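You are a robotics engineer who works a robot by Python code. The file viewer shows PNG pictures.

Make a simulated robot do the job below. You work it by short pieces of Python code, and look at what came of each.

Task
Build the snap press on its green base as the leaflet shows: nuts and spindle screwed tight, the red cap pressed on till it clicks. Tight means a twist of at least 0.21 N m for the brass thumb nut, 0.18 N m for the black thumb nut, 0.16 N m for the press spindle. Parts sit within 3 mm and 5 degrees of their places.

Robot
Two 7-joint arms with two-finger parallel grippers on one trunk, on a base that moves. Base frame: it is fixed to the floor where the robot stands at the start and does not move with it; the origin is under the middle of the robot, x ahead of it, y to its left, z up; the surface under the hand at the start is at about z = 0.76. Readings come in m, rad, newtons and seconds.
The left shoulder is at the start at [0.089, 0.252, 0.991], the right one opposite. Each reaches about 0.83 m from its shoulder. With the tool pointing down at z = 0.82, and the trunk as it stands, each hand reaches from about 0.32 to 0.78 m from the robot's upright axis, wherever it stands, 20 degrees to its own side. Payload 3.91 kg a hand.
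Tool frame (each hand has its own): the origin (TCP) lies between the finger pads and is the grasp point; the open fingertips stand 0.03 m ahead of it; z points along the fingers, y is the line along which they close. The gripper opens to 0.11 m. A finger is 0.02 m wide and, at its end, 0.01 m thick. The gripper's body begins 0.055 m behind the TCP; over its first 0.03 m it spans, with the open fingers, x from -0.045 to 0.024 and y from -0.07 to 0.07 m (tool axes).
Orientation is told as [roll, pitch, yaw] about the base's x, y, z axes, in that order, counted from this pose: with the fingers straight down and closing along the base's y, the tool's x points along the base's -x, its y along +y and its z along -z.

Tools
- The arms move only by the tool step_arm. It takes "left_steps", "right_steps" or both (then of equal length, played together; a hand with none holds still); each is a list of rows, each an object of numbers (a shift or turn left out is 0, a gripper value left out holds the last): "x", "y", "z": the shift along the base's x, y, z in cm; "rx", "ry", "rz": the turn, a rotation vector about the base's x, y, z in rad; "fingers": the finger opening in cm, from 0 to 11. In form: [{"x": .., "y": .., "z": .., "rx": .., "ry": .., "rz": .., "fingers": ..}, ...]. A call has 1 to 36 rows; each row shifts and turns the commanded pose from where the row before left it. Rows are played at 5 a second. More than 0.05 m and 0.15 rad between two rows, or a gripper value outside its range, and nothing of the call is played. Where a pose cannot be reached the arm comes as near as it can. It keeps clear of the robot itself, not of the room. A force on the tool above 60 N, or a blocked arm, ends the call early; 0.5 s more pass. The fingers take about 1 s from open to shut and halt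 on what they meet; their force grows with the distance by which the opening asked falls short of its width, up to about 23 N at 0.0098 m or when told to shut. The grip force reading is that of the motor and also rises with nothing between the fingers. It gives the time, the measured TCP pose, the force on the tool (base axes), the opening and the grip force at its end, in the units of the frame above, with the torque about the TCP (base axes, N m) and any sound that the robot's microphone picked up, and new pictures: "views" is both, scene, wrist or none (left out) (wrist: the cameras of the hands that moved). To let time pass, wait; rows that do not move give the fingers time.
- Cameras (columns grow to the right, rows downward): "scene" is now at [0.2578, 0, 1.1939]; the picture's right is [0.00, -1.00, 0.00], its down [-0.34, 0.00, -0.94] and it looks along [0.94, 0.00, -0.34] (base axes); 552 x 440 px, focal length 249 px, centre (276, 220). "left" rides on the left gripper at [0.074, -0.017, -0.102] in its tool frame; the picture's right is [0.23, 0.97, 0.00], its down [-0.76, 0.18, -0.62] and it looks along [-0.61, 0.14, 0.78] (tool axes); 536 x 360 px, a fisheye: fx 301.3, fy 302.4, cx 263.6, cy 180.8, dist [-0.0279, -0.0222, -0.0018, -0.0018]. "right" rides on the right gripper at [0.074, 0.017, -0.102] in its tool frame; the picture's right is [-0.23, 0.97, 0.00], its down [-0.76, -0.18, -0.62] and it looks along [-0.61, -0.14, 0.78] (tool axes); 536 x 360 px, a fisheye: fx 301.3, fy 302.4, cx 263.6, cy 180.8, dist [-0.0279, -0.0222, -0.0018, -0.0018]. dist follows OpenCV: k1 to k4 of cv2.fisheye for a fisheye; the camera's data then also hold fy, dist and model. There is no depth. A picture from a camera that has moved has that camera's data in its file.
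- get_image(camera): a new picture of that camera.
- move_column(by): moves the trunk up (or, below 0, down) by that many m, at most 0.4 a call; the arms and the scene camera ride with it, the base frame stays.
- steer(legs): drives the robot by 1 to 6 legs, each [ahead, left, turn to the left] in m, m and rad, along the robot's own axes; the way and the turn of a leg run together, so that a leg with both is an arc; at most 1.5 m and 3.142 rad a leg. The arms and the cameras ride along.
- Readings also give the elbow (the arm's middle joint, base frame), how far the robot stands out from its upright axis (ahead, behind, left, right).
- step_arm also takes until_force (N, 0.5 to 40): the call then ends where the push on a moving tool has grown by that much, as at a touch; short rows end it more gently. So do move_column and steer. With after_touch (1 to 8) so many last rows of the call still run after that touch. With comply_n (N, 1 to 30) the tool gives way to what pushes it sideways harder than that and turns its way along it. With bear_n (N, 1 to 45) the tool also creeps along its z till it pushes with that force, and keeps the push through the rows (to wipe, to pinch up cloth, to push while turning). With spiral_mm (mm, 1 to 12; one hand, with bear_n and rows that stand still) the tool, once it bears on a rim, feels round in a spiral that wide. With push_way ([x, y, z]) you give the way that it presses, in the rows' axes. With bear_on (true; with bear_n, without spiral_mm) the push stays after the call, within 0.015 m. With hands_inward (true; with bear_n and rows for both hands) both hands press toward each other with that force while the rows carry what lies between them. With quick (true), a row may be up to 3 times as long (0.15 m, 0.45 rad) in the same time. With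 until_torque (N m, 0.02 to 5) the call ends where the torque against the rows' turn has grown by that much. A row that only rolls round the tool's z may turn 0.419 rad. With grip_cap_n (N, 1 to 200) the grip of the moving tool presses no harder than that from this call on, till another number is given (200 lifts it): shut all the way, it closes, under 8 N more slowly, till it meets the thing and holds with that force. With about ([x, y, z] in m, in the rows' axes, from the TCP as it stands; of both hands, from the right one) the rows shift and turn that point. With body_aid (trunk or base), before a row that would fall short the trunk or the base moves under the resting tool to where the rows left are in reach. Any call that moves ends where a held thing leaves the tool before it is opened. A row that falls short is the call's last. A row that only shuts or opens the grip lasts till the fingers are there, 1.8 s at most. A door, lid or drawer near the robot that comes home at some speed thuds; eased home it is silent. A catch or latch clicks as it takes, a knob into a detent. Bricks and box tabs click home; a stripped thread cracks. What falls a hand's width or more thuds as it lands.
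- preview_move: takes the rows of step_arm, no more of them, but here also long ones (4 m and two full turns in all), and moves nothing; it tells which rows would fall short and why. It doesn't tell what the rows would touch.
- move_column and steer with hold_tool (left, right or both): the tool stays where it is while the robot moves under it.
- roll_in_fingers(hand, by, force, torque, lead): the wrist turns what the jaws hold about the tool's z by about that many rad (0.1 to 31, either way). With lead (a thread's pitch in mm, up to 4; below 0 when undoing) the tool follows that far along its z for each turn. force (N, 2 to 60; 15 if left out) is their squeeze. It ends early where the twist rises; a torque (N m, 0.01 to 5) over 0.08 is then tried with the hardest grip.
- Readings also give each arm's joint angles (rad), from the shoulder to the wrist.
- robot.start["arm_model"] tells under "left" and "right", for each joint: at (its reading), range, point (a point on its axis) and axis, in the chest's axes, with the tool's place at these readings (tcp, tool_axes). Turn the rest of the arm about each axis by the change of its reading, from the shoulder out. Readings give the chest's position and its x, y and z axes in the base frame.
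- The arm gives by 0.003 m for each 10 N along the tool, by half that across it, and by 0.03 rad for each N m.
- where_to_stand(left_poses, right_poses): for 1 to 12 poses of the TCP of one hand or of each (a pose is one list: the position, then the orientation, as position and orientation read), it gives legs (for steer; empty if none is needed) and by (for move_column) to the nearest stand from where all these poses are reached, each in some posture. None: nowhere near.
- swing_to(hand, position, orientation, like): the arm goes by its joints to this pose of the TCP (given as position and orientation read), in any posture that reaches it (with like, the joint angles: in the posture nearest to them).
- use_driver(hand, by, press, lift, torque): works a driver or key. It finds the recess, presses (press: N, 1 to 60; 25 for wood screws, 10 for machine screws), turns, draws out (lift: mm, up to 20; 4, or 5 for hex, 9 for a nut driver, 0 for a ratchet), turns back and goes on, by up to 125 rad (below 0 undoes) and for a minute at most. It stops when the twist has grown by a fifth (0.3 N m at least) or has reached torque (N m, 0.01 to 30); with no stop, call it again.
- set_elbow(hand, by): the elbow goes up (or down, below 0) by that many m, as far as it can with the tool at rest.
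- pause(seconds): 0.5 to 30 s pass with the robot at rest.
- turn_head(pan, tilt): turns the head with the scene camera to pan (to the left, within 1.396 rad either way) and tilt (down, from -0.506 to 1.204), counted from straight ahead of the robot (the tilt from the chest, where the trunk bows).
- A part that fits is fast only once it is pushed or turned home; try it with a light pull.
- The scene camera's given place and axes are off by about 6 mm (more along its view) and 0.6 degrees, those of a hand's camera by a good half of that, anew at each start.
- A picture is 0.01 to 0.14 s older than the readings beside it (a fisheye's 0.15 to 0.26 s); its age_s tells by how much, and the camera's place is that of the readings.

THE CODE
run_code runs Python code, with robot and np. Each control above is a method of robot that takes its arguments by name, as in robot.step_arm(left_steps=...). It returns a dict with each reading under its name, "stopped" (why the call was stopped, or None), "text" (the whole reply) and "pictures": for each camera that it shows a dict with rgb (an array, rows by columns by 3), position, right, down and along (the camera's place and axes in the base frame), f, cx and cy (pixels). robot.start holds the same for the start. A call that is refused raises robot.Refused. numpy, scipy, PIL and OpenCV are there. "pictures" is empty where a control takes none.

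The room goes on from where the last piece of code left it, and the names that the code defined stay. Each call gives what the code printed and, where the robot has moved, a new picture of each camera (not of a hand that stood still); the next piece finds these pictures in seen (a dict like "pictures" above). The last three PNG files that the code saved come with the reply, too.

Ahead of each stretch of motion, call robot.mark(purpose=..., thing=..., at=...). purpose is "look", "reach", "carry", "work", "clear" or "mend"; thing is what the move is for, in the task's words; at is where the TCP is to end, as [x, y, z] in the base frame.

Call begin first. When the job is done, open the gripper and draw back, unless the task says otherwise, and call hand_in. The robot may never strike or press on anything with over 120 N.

Request:
begin()

```text
The code runs in /workdir/runs/start0.
clock: 0.0
left_position: [0.3609, 0.0573, 1.0907]
left_orientation: [-0.001, 0.0, 0.001]
left_force: [0.0, 0.9, -0.5]
left_wrist_torque: [0.0, 0.01, 0.04]
left_width: 0.1099
left_gripper_force: 0.0
left_joint angles: [2.618, 0.312, -1.089, 1.815, 2.157, -2.011, 1.737]
left_elbow: [0.3805, 0.3302, 1.1343]
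right_position: [0.4015, -0.296, 1.0762]
right_orientation: [-0.001, 0.0, 0.002]
right_force: [-0.5, 1.0, 0.3]
right_wrist_torque: [0.01, 0.04, -0.01]
right_width: 0.11
right_gripper_force: 0.1
right_joint angles: [0.456, 2.337, 0.67, 1.913, 2.412, -1.627, 0.705]
right_elbow: [0.1527, -0.4801, 1.2257]
trunk travel left (down, up): [-0.25, 0.264]
robot x, y, heading: [-0.002, -0.0027, -0.001]
stands out: [0.453, 0.321, 0.397, 0.56]
chest position: [0.0731, 0.0004, 1.0032]
chest axes: [[0.8068, 0.0, -0.5908], [0.0, 1.0, 0.0], [0.5908, 0.0, 0.8068]]
head pan, tilt: [0.0, 0.351]
at 0 s; pictures: scene, right, left
```

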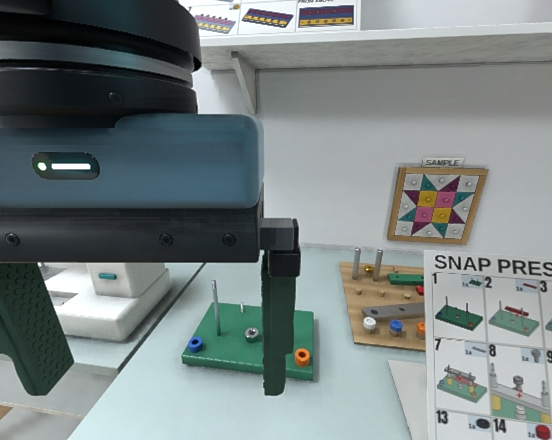

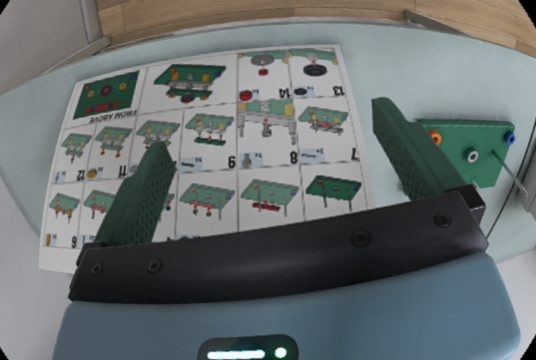

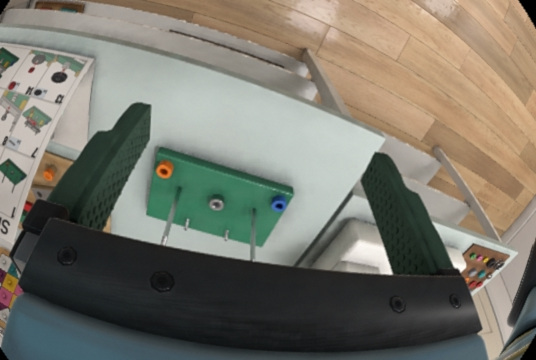

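```python
from PIL import Image
import cv2, json
def save(p,name,s=3,crop=None):
    im=p['rgb'] if isinstance(p,dict) else p
    if crop: im=im[crop[1]:crop[3],crop[0]:crop[2]]
    im=cv2.resize(np.ascontiguousarray(im),None,fx=s,fy=s,interpolation=cv2.INTER_CUBIC)
    Image.fromarray(im).save(name)
print(robot.start.keys())
print(robot.start['arm_model'])
for k,p in robot.start['pictures'].items():
    print(k,{a:b for a,b in p.items() if a!='rgb'})
robot.mark(purpose="look",thing="leaflet",at=[0.4015,-0.296,1.0762])
r=robot.turn_head(pan=-0.75,tilt=0.6)
print(r['text'])
save(r['pictures']['scene'],'a.png',3)
save(robot.start['pictures']['right']['rgb'][::-1,::-1],'b.png',3)
```

```text
dict_keys(['stopped', 'text', 'clock', 'left_position', 'left_orientation', 'left_force', 'left_wrist_torque', 'left_width', 'left_gripper_force', 'left_joint angles', 'left_elbow', 'right_position', 'right_orientation', 'right_force', 'right_wrist_torque', 'right_width', 'right_gripper_force', 'right_joint angles', 'right_elbow', 'trunk travel left (down, up)', 'robot x, y, heading', 'stands out', 'chest position', 'chest axes', 'head pan, tilt', 'pictures', 'arm_model'])
{'left': {'at': [2.61852, 0.31311, -1.08943, 1.81444, 2.15793, -2.00992, 1.73695], 'range': [[-1.15192, 2.96706], [-0.40143, 2.56563], [-2.56563, 2.56563], [0.03491, 2.51327], [-2.86234, 2.86234], [-2.00713, 2.00713], [-3.00197, 3.00197]], 'point': [[0.02, 0.182, 0.0], [0.02, 0.252, 0.0], [0.0675, 0.2827, 0.0823], [0.1702, 0.3292, 0.2883], [0.1456, 0.2443, 0.3408], [0.068, 0.0578, 0.3941], [0.1005, 0.0578, 0.3497]], 'axis': [[0.0, -1.0, 0.0], [-0.8663, 0.0, 0.4996], [-0.4753, -0.308, -0.8242], [0.8391, -0.4405, -0.3193], [0.3716, 0.8927, -0.2552], [-0.7956, 0.1645, -0.583], [-0.591, 0.0003, 0.8067]], 'slides': [False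, False, False, False, False, False, False], 'tcp': [0.1803, 0.0578, 0.2408], 'tool_axes': [[-0.8067, -0.0008, -0.591], [-0.0005, 1.0, -0.0007], [0.591, -0.0003, -0.8067]]}, 'right': {'at': [0.45483, 2.33787, 0.67003, 1.91218, 2.41239, -1.6263, 0.70546], 'range': [[-1.15192, 2.96706], [-0.40143, 2.56563], [-2.56563, 2.56563], [0.03491, 2.51327], [-2.86234, 2.86234], [-2.00713, 2.00713], [-3.00197, 3.00197]], 'point': [[0.02, -0.182, 0.0], [0.02, -0.252, 0.0], [-0.0104, -0.3239, 0.0622], [-0.0662, -0.4787, 0.2299], [-0.0127, -0.4311, 0.3036], [0.1086, -0.2959, 0.4068], [0.1411, -0.2959, 0.3624]], 'axis': [[0.0, -1.0, 0.0], [-0.8984, 0.0, -0.4393], [-0.3049, -0.72, 0.6235], [-0.8057, 0.544, 0.2342], [0.5805, 0.6471, 0.4942], [0.5227, -0.7616, 0.3831], [0.5911, 0.0, -0.8066]], 'slides': [False, False, False, False, False, False, False], 'tcp': [0.2209, -0.2959, 0.2536], 'tool_axes': [[-0.8066, 0.0004, -0.5911], [0.0003, 1.0, 0.0002], [0.5911, 0.0, -0.8066]]}}
scene {'position': array([0.2578, 0.    , 1.1939]), 'right': array([ 0., -1.,  0.]), 'down': array([-0.3429,  0.    , -0.9394]), 'along': array([ 0.9394,  0.    , -0.3429]), 'f': 249.2, 'cx': 276.0, 'cy': 220.0, 'age_s': 0.03}
right {'position': array([ 0.3278, -0.28  ,  1.1784]), 'right': array([2.270e-01, 9.739e-01, 6.000e-04]), 'down': array([ 0.7619, -0.178 ,  0.6228]), 'along': array([ 0.6067, -0.1409, -0.7823]), 'f': 301.3, 'cx': 263.6, 'cy': 180.8, 'fy': 302.4, 'dist': array([-0.0279, -0.0222, -0.0018, -0.0018]), 'model': 'fisheye', 'age_s': 0.189}
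left {'position': array([0.2884, 0.0388, 1.1939]), 'right': array([-2.287e-01,  9.735e-01, -1.000e-04]), 'down': array([0.7612, 0.1789, 0.6234]), 'along': array([ 0.6069,  0.1425, -0.7819]), 'f': 301.3, 'cx': 263.6, 'cy': 180.8, 'fy': 302.4, 'dist': array([-0.0279, -0.0222, -0.0018, -0.0018]), 'model': 'fisheye', 'age_s': 0.189}
clock: 1.1
left_position: [0.3609, 0.0573, 1.0907]
left_orientation: [-0.001, 0.0, 0.002]
left_force: [-0.9, -0.5, -0.4]
left_wrist_torque: [0.01, -0.01, -0.01]
left_width: 0.1099
left_gripper_force: 0.0
left_joint angles: [2.618, 0.312, -1.089, 1.815, 2.157, -2.011, 1.737]
left_elbow: [0.3805, 0.3302, 1.1343]
right_position: [0.4015, -0.296, 1.0762]
right_orientation: [-0.001, 0.0, 0.002]
right_force: [0.6, 0.2, 0.0]
right_wrist_torque: [0.01, 0.0, 0.0]
right_width: 0.11
right_gripper_force: 0.1
right_joint angles: [0.456, 2.337, 0.67, 1.913, 2.412, -1.627, 0.705]
right_elbow: [0.1527, -0.4801, 1.2257]
trunk travel left (down, up): [-0.25, 0.264]
robot x, y, heading: [-0.002, -0.0027, -0.001]
stands out: [0.453, 0.321, 0.397, 0.56]
chest position: [0.0731, 0.0004, 1.0032]
chest axes: [[0.8068, 0.0, -0.5908], [0.0, 1.0, 0.0], [0.5908, 0.0, 0.8068]]
head pan, tilt: [-0.086, 0.379]
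cut short: leg 1
at 1 s; pictures: scene, a.png, b.png
```

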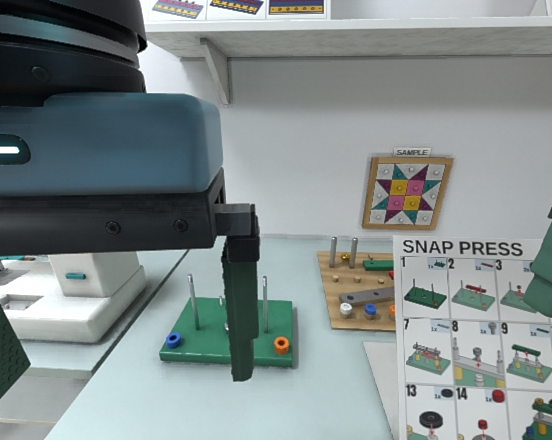

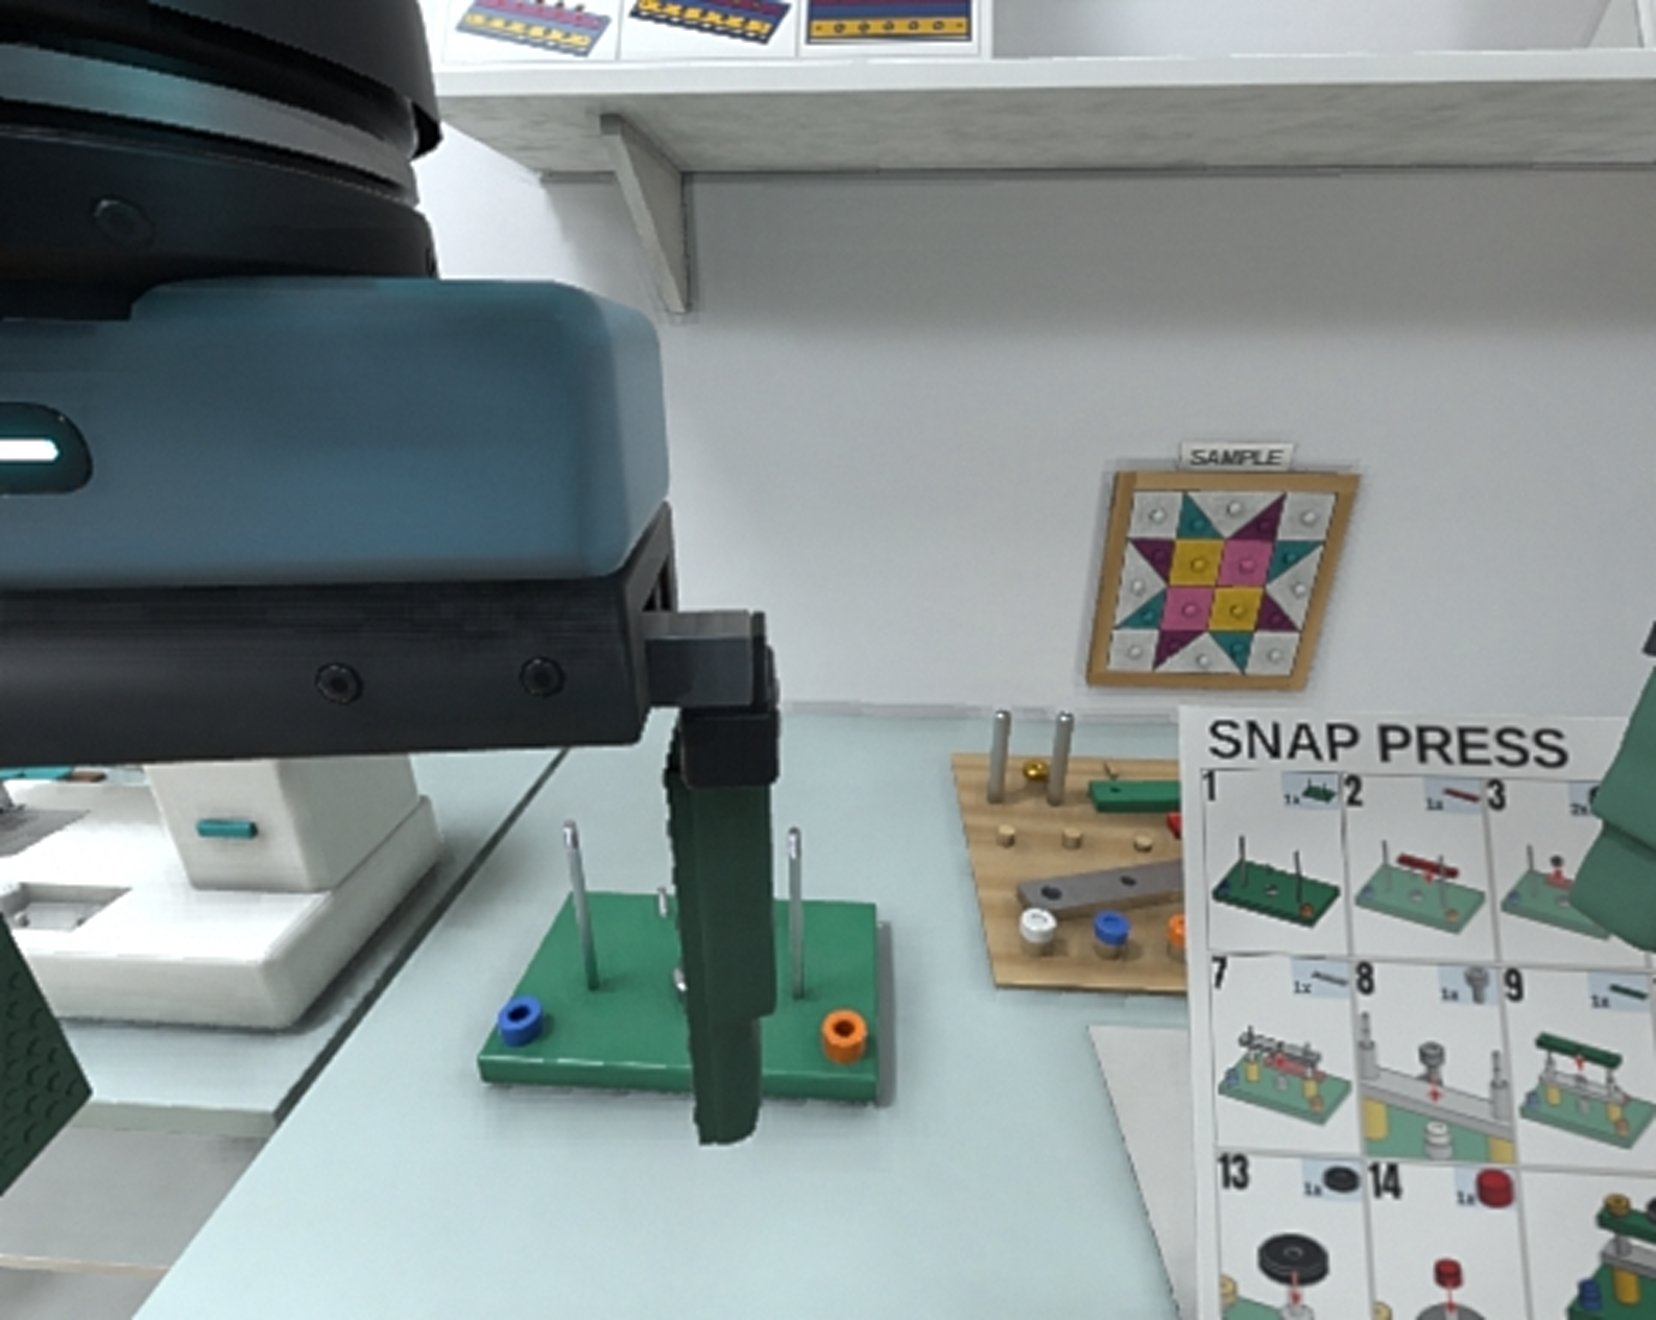

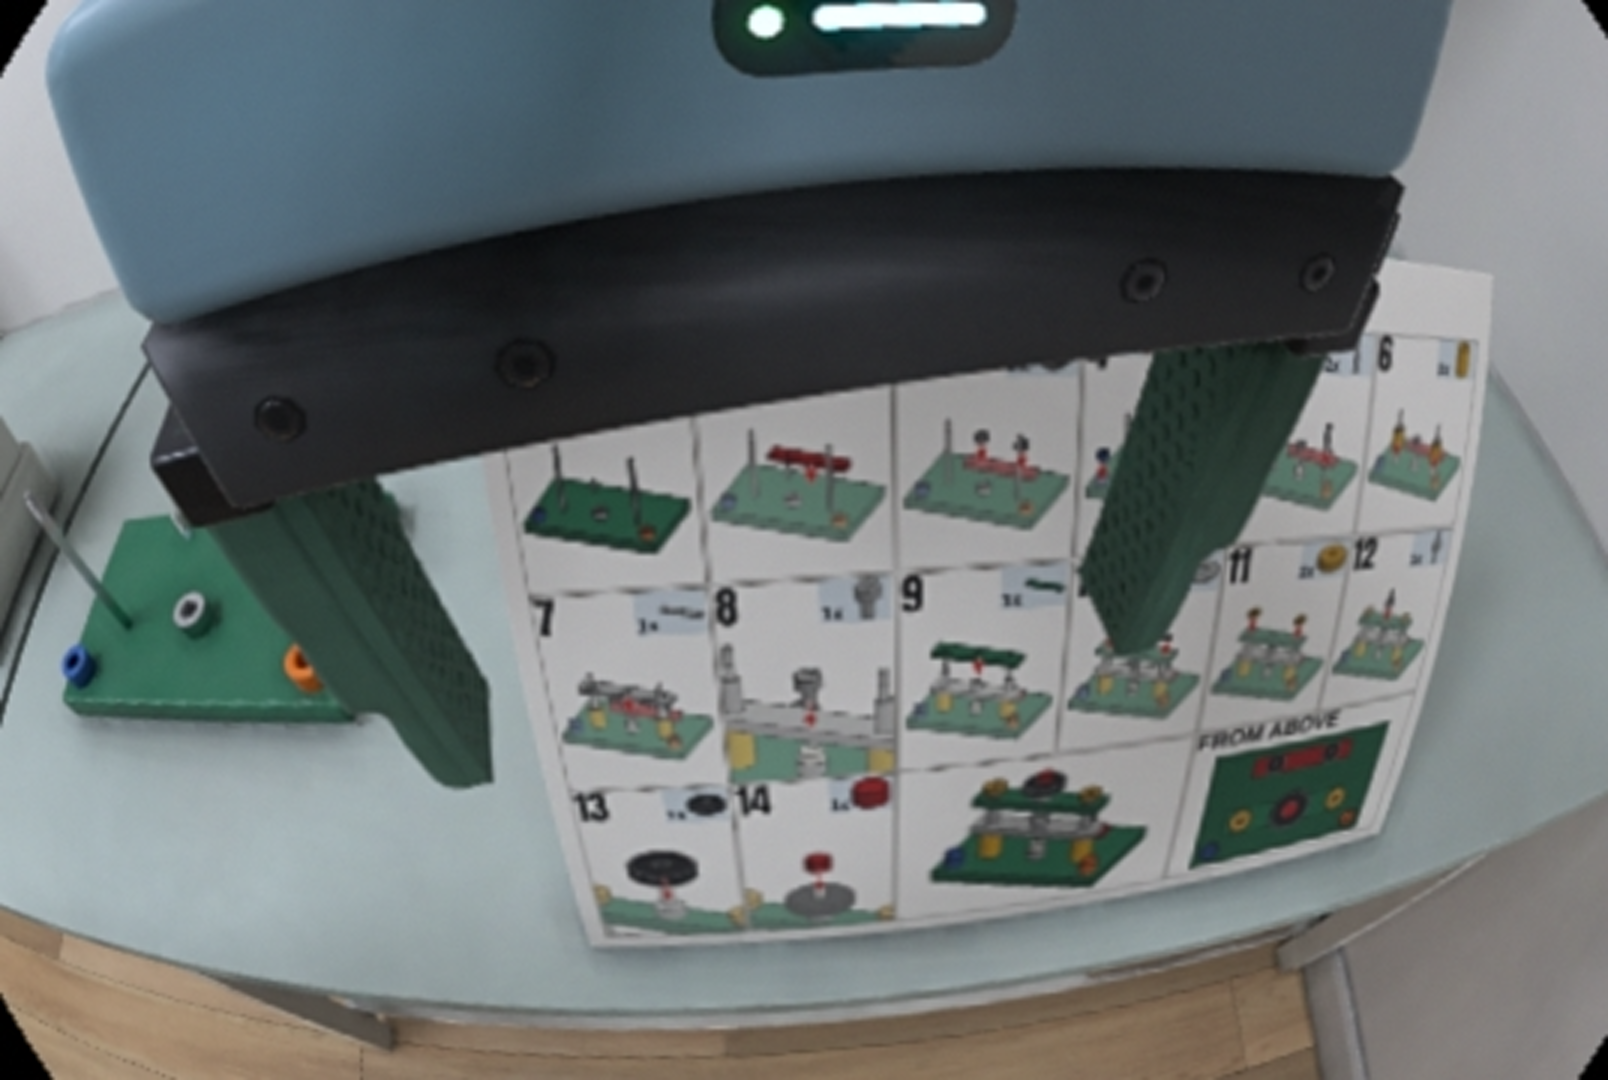

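```python
from scipy.spatial.transform import Rotation as Rot
def ray(p,u,v):
    if p.get('model')=='fisheye':
        K=np.array([[p['f'],0,p['cx']],[0,p['fy'],p['cy']],[0,0,1]])
        xy=cv2.fisheye.undistortPoints(np.array([[[u,v]]],float),K,np.array(p['dist'],float))[0,0]
    else:
        xy=np.array([(u-p['cx'])/p['f'],(v-p['cy'])/p['f']])
    d=xy[0]*np.array(p['right'])+xy[1]*np.array(p['down'])+np.array(p['along'])
    return np.array(p['position']),d/np.linalg.norm(d)
def onz(p,u,v,z):
    o,d=ray(p,u,v); return o+d*(z-o[2])/d[2]
def proj(p,X):
    X=np.atleast_2d(np.array(X,float))-p['position']
    c=np.stack([X@p['right'],X@p['down'],X@p['along']],1)
    if p.get('model')=='fisheye':
        r=np.hypot(c[:,0],c[:,1]); th=np.arctan2(r,c[:,2]); k=p['dist']
        td=th*(1+k[0]*th**2+k[1]*th**4+k[2]*th**6+k[3]*th**8)
        s=td/np.maximum(r,1e-12)
        out=np.stack([p['cx']+p['f']*c[:,0]*s,p['cy']+p['fy']*c[:,1]*s],1)
    else:
        out=np.stack([p['cx']+p['f']*c[:,0]/c[:,2],p['cy']+p['f']*c[:,1]/c[:,2]],1)
    return out
def tri(obs):
    A=np.zeros((3,3));b=np.zeros(3);rs=[]
    for p,u,v in obs:
        o,d=ray(p,u,v);M=np.eye(3)-np.outer(d,d);A+=M;b+=M@o;rs.append((o,M))
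    X=np.linalg.solve(A,b)
    return X,[round(float(np.linalg.norm(M@(X-o))),4) for o,M in rs]
np.set_printoptions(precision=4,suppress=True,linewidth=160)
S0=robot.start['pictures']['scene'];R0=robot.start['pictures']['right'];L0=robot.start['pictures']['left']
S1=seen['scene']
print('leaf BL',onz(R0,338.7,44,0.76),'BR',onz(R0,76,81.7,0.76))
print('orange',tri([(S0,302,354),(L0,165,169),(R0,435,137)]))
print('blue',tri([(S0,196,342),(L0,280,204),(R0,510,139)]))
print('anvil',tri([(S0,252,332),(L0,216,204),(R0,473,157)]))
print('board',onz(S1,331,329,0.77),onz(S1,317,251,0.77))
print('leaf 7 corner',tri([(S0,433,340),(R0,535-530/3,359-600/3)]))
print('leaf 13 corner',tri([(S0,435,409),(R0,535-570/3,359-793/3)]))
print('leaf top',ray(S0,424,250))
print('wall',onz(S1,300,238,0.76))
```

```text
leaf BL [ 0.4372 -0.1965  0.76  ] BR [ 0.3766 -0.6118  0.76  ]
orange (array([ 0.6016, -0.0526,  0.8028]), [0.0058, 0.0043, 0.0063])
blue (array([0.6421, 0.1561, 0.7916]), [0.0044, 0.0044, 0.0049])
anvil (array([0.659 , 0.0437, 0.8018]), [0.0057, 0.0057, 0.0046])
board [ 0.662  -0.1631  0.77  ] [ 1.0088 -0.2157  0.77  ]
leaf 7 corner (array([ 0.5263, -0.2194,  0.9165]), [0.0011, 0.0011])
leaf 13 corner (array([ 0.4828, -0.2129,  0.8416]), [0.0016, 0.0016])
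leaf top (array([0.2578, 0.    , 1.1939]), array([ 0.7681, -0.5079, -0.39  ]))
wall [ 1.1368 -0.1787  0.76  ]
at 1 s; pictures: none, as the robot has not moved
```

```python
Rdown=np.diag([-1.,1.,-1.])
def rpy2R(o): return Rot.from_euler('xyz',o).as_matrix()@Rdown
def R2rpy(R): return Rot.from_matrix(R@Rdown).as_euler('xyz')
ST={'r':r}
def upd(r):
    ST['r']=r; return r
def pose(h):
    r=ST['r']; return np.array(r[h+'_position'],float),rpy2R(r[h+'_orientation'])
def brief(r,h=None):
    for k in ([h] if h else ['left','right']):
        print(k,'p',np.array(r[k+'_position']),'o',np.array(r[k+'_orientation']),'F',r[k+'_force'],'T',r[k+'_wrist_torque'],'w',r[k+'_width'],'g',r[k+'_gripper_force'])
        print('   q',r[k+'_joint angles'],'elbow',r[k+'_elbow'])
    known=('left_','right_','clock','trunk','robot x','stands','chest','head pan')
    ex=[l for l in r['text'].split('\n') if not l.startswith(known)]
    print('t',r['clock'],'stopped',r['stopped'],ex)
def seg(p0,R0,p1,R1,f=None,step=0.04,rstep=0.13,n=None,f0=None):
    d=np.array(p1,float)-p0; rv=Rot.from_matrix(R1@R0.T).as_rotvec()
    if n is None: n=max(1,int(np.ceil(max(np.linalg.norm(d)/step,np.linalg.norm(rv)/rstep))))
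    rows=[]
    for i in range(n):
        row=dict(x=100*d[0]/n,y=100*d[1]/n,z=100*d[2]/n,rx=rv[0]/n,ry=rv[1]/n,rz=rv[2]/n)
        if f is not None: row['fingers']=f
        rows.append({k:float(v) for k,v in row.items()})
    return rows
def path(h,wps,start=None):
    p,R=pose(h) if start is None else start; rows=[]
    for w in wps:
        p1=np.array(w.get('p',p),float); R1=w.get('R',R)
        if 'o' in w: R1=rpy2R(w['o'])
        rows+=seg(p,R,p1,R1,w.get('f'),w.get('step',0.04),w.get('rstep',0.13),w.get('n'))
        p,R=p1,R1
    return rows
def pad(a,b):
    n=max(len(a),len(b)); return a+[{'x':0}]*(n-len(a)),b+[{'x':0}]*(n-len(b))
Lr=path('left',[dict(p=[0.42,0.25,1.10],n=6)])
Rr=path('right',[dict(p=[0.40,-0.33,1.21],n=6)])
print(robot.preview_move(left_steps=Lr,right_steps=Rr)['text'])
```

```text
every row is in reach
at 1 s; pictures: scene
```

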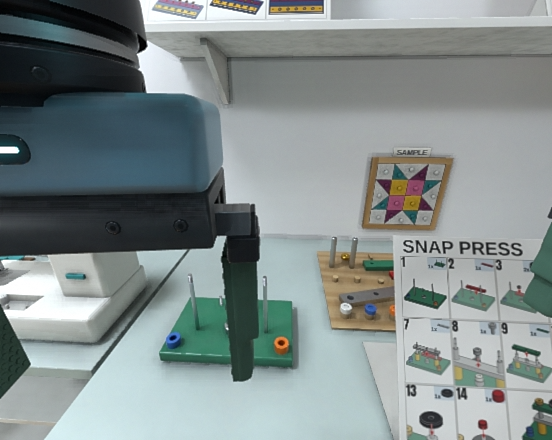

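```python
robot.mark(purpose="look",thing="leaflet",at=[0.40,-0.33,1.21])
r=upd(robot.step_arm(left_steps=Lr,right_steps=Rr,views='both'));brief(r)
P1=r['pictures']
r=upd(robot.turn_head(pan=-0.85,tilt=0.65));print(r['head pan, tilt'],r['stopped'])
S2=r['pictures']['scene']
save(S2,'a.png',3)
save(P1['scene'],'b.png',3)
```

```text
left p [0.419  0.2505 1.0999] o [-0.003  0.     0.001] F [-0.4, -0.6, 1.2] T [0.02, 0.0, 0.02] w 0.1099 g 0.0
   q [2.861, 0.85, -1.47, 1.799, 2.182, -2.016, 1.117] elbow [0.2793, 0.4801, 1.1437]
right p [ 0.4001 -0.3284  1.211 ] o [0.001 0.    0.002] F [0.1, -0.1, -1.3] T [0.02, 0.02, 0.03] w 0.11 g 0.1
   q [0.48, 2.464, 0.737, 1.449, 2.485, -1.977, 0.503] elbow [0.152, -0.4482, 1.255]
t 2.7 stopped None ["left joints allow a turn about the tool's z of: [4.014, -1.92]", "right joints allow a turn about the tool's z of: [2.618, -3.491]"]
[-0.852, 0.649] None
at 4 s; pictures: scene, right, left, a.png, b.png
```

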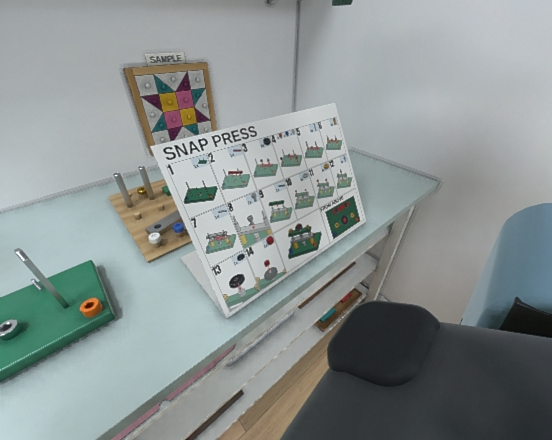

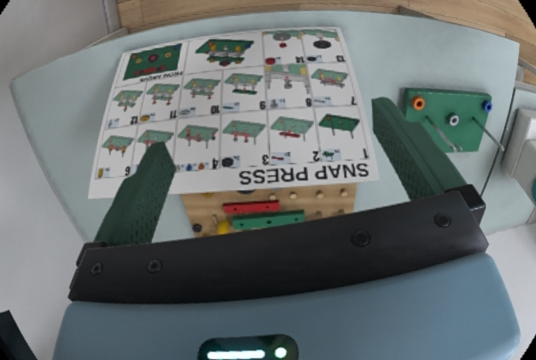

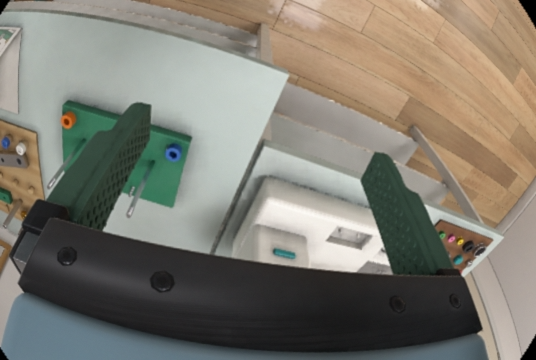

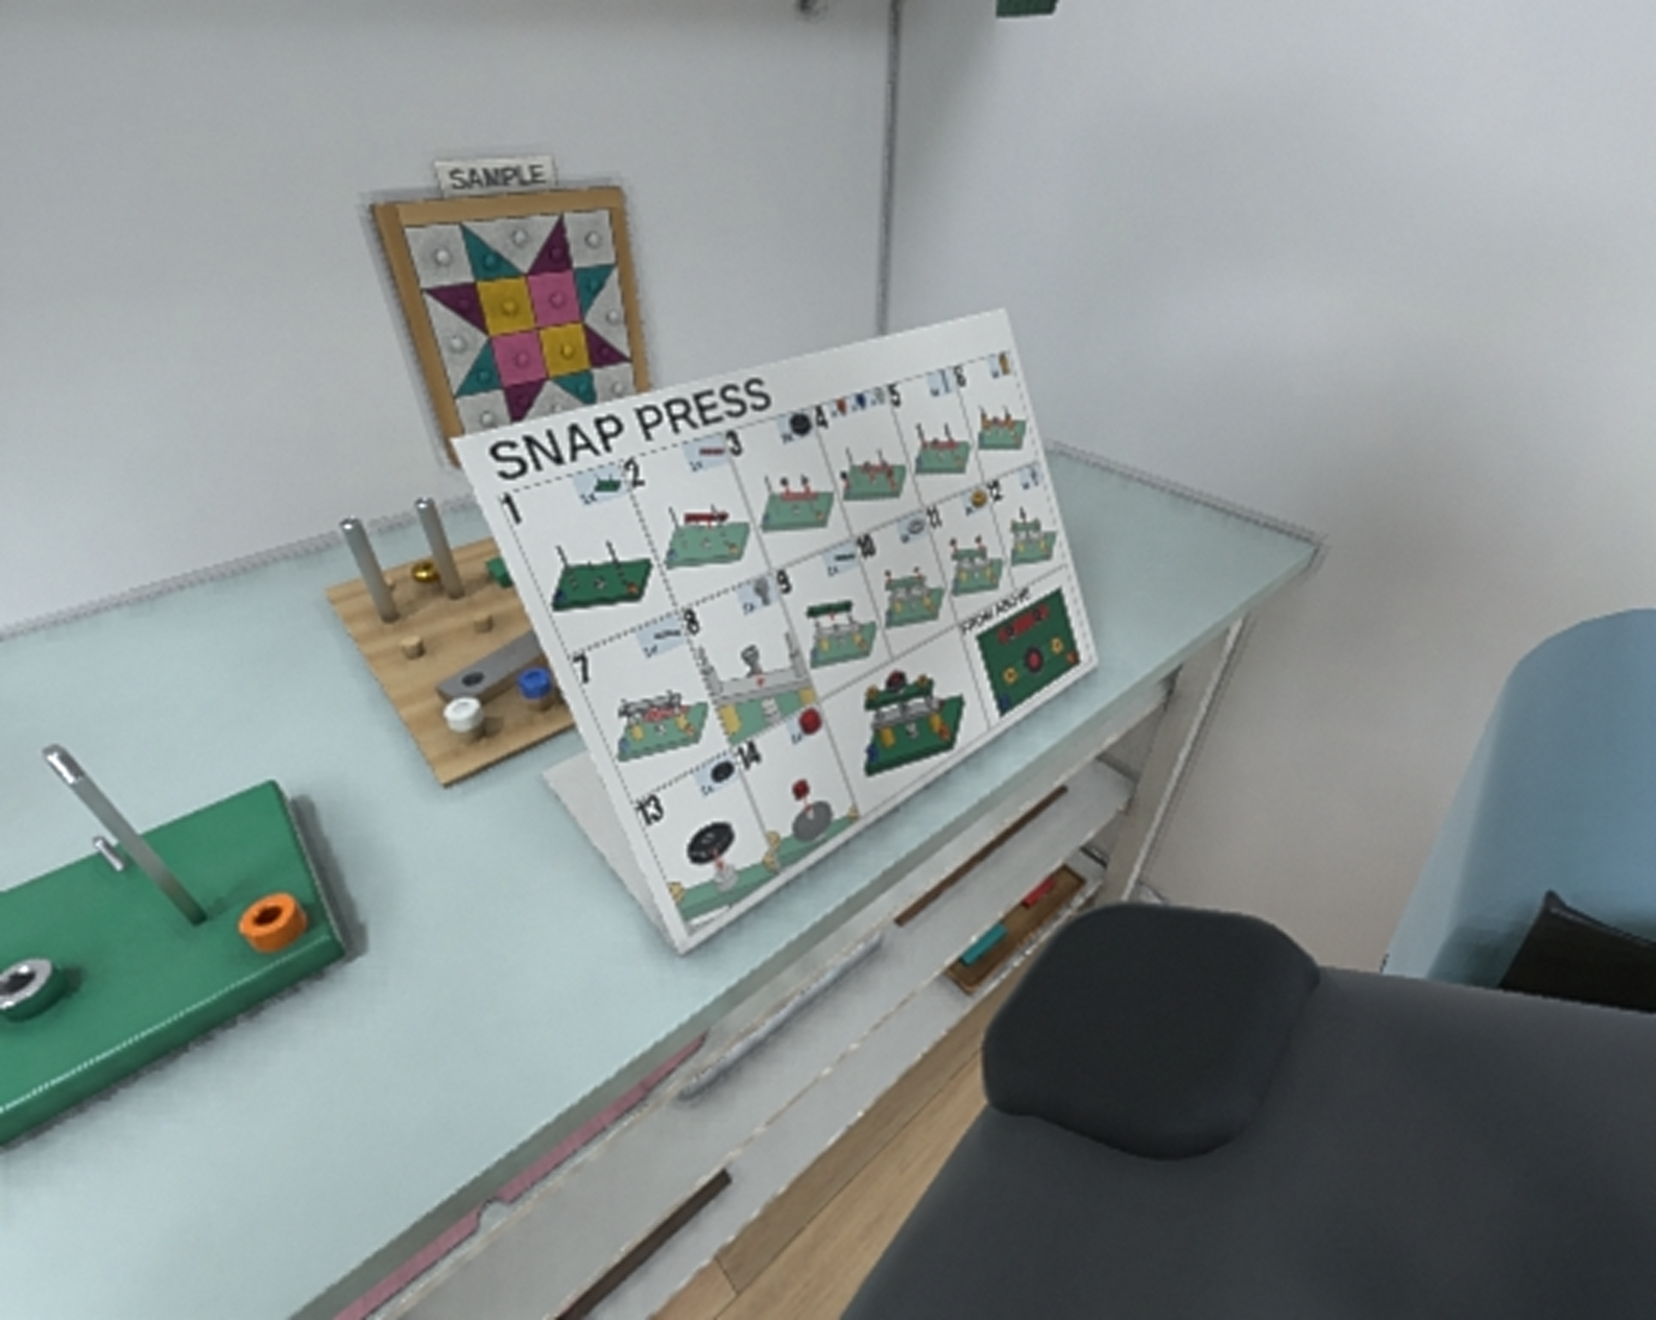

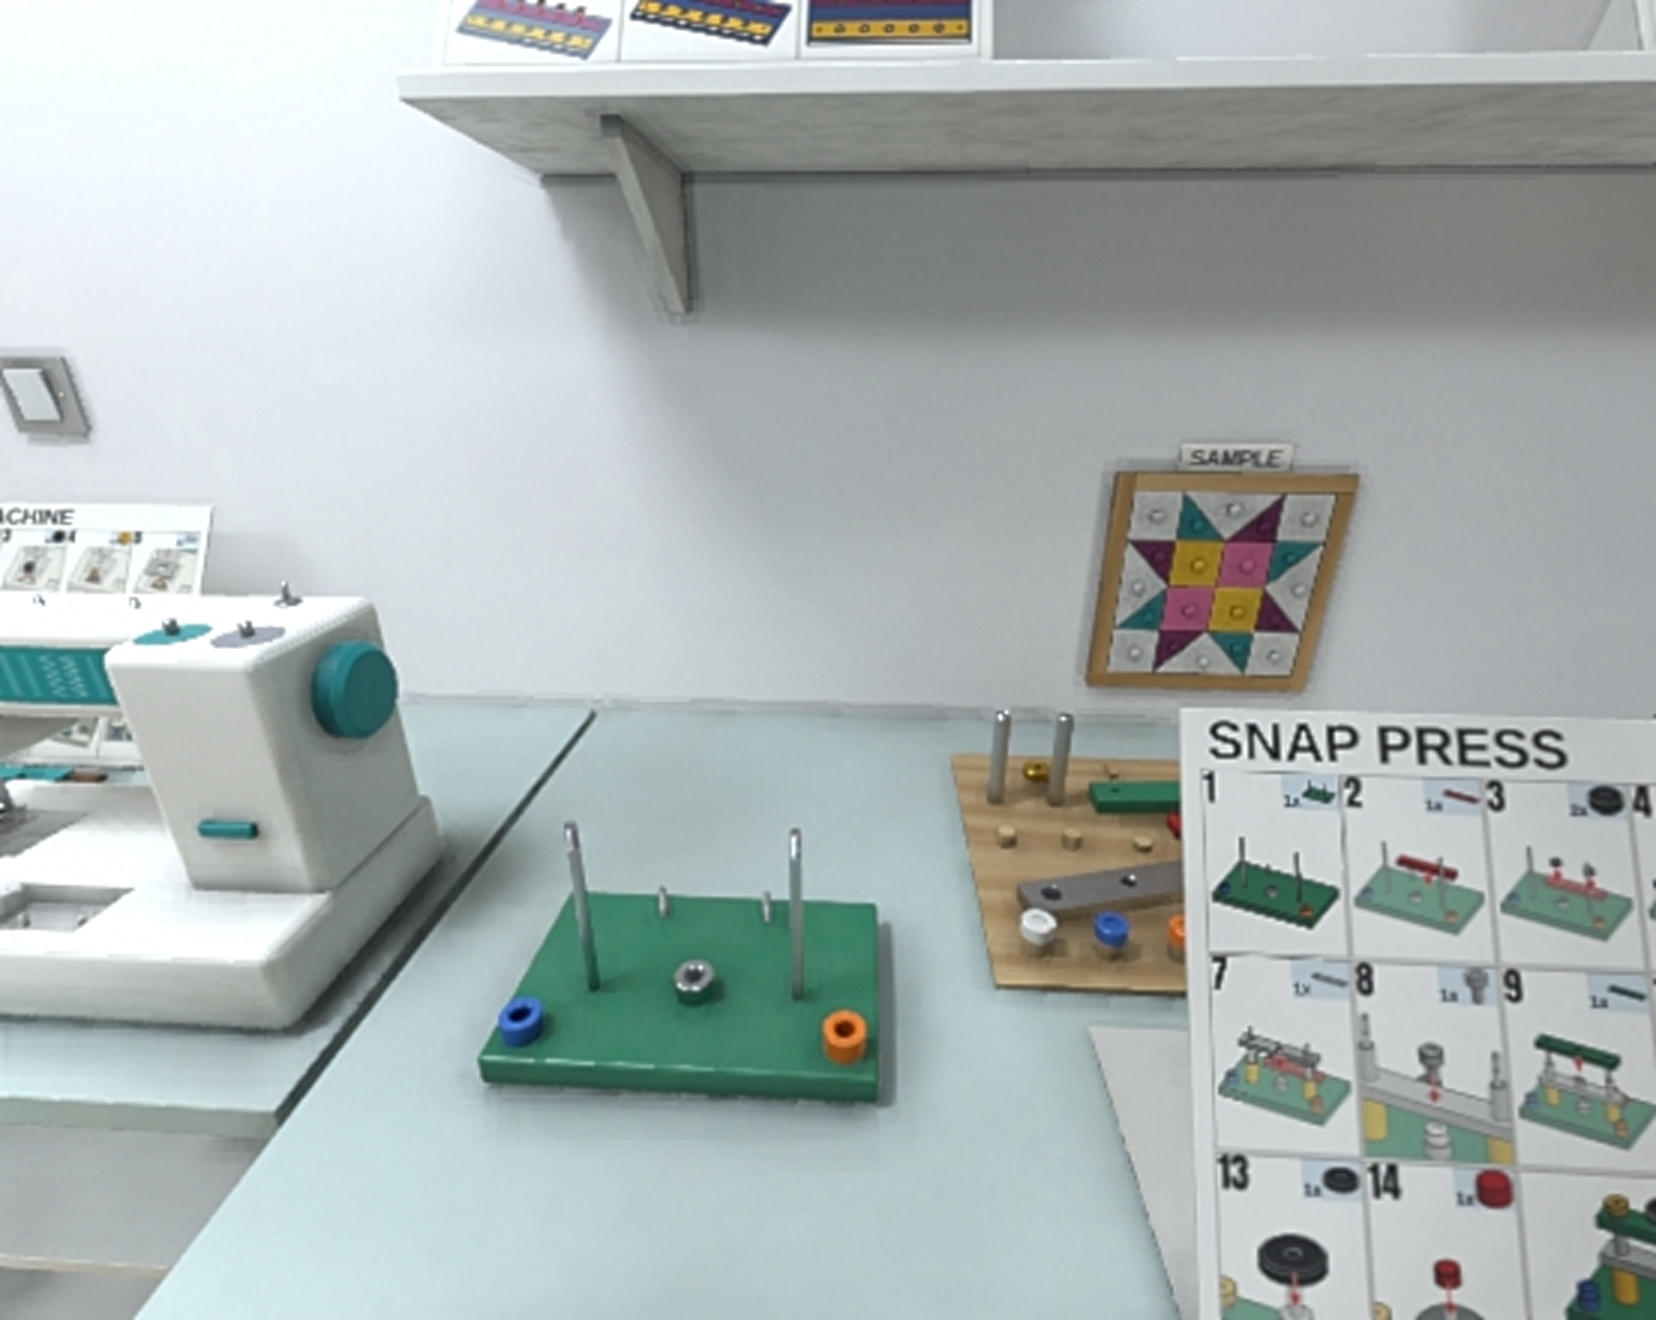

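```python
def avg(cam,n=6):
    ps=[robot.get_image(camera=cam) for i in range(n)]
    ps=[(p['pictures'][cam] if 'pictures' in p else p) for p in ps]
    q=dict(ps[-1]); q['rgb']=np.mean([p['rgb'].astype(float) for p in ps],0).round().astype(np.uint8); return q
Ra=avg('right');Sa=avg('scene')
TL,e=tri([(Sa,452/3,437/3),(Ra,379,180),(S1,394,236)]);print(TL,e)
TR,e=tri([(Sa,1003/3,310/3),(Ra,88.5,198)]);print(TR,e)
BL,e=tri([(Sa,682/3,952/3),(Ra,339,27),(R0,338.7,44)]);print(BL,e)
BR,e=tri([(Sa,1098/3,665/3),(R0,76,81.7)]);print(BR,e)
def rect(p,O,ex,ey,W,H):
    u,v=np.meshgrid(np.linspace(0,1,W),np.linspace(0,1,H))
    X=O+u[...,None]*ex+v[...,None]*ey
    uv=proj(p,X.reshape(-1,3)).reshape(H,W,2).astype(np.float32)
    return cv2.remap(p['rgb'],uv[...,0],uv[...,1],cv2.INTER_CUBIC)
Image.fromarray(rect(Ra,TL,TR-TL,BL-TL,1700,1250)).save('a.png')
Image.fromarray(rect(Sa,TL,TR-TL,BL-TL,1700,1250)).save('b.png')
Image.fromarray(rect(R0,TL,TR-TL,BL-TL,1700,1250)).save('c.png')
```

```text
[ 0.5822 -0.2159  1.0305] [0.0058, 0.0053, 0.0014]
[ 0.5153 -0.6082  1.0372] [0.0022, 0.0022]
[ 0.4368 -0.1971  0.7721] [0.0048, 0.0017, 0.0031]
[ 0.3746 -0.5905  0.7859] [0.0013, 0.0013]
at 4 s; pictures: a.png, b.png, c.png
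```

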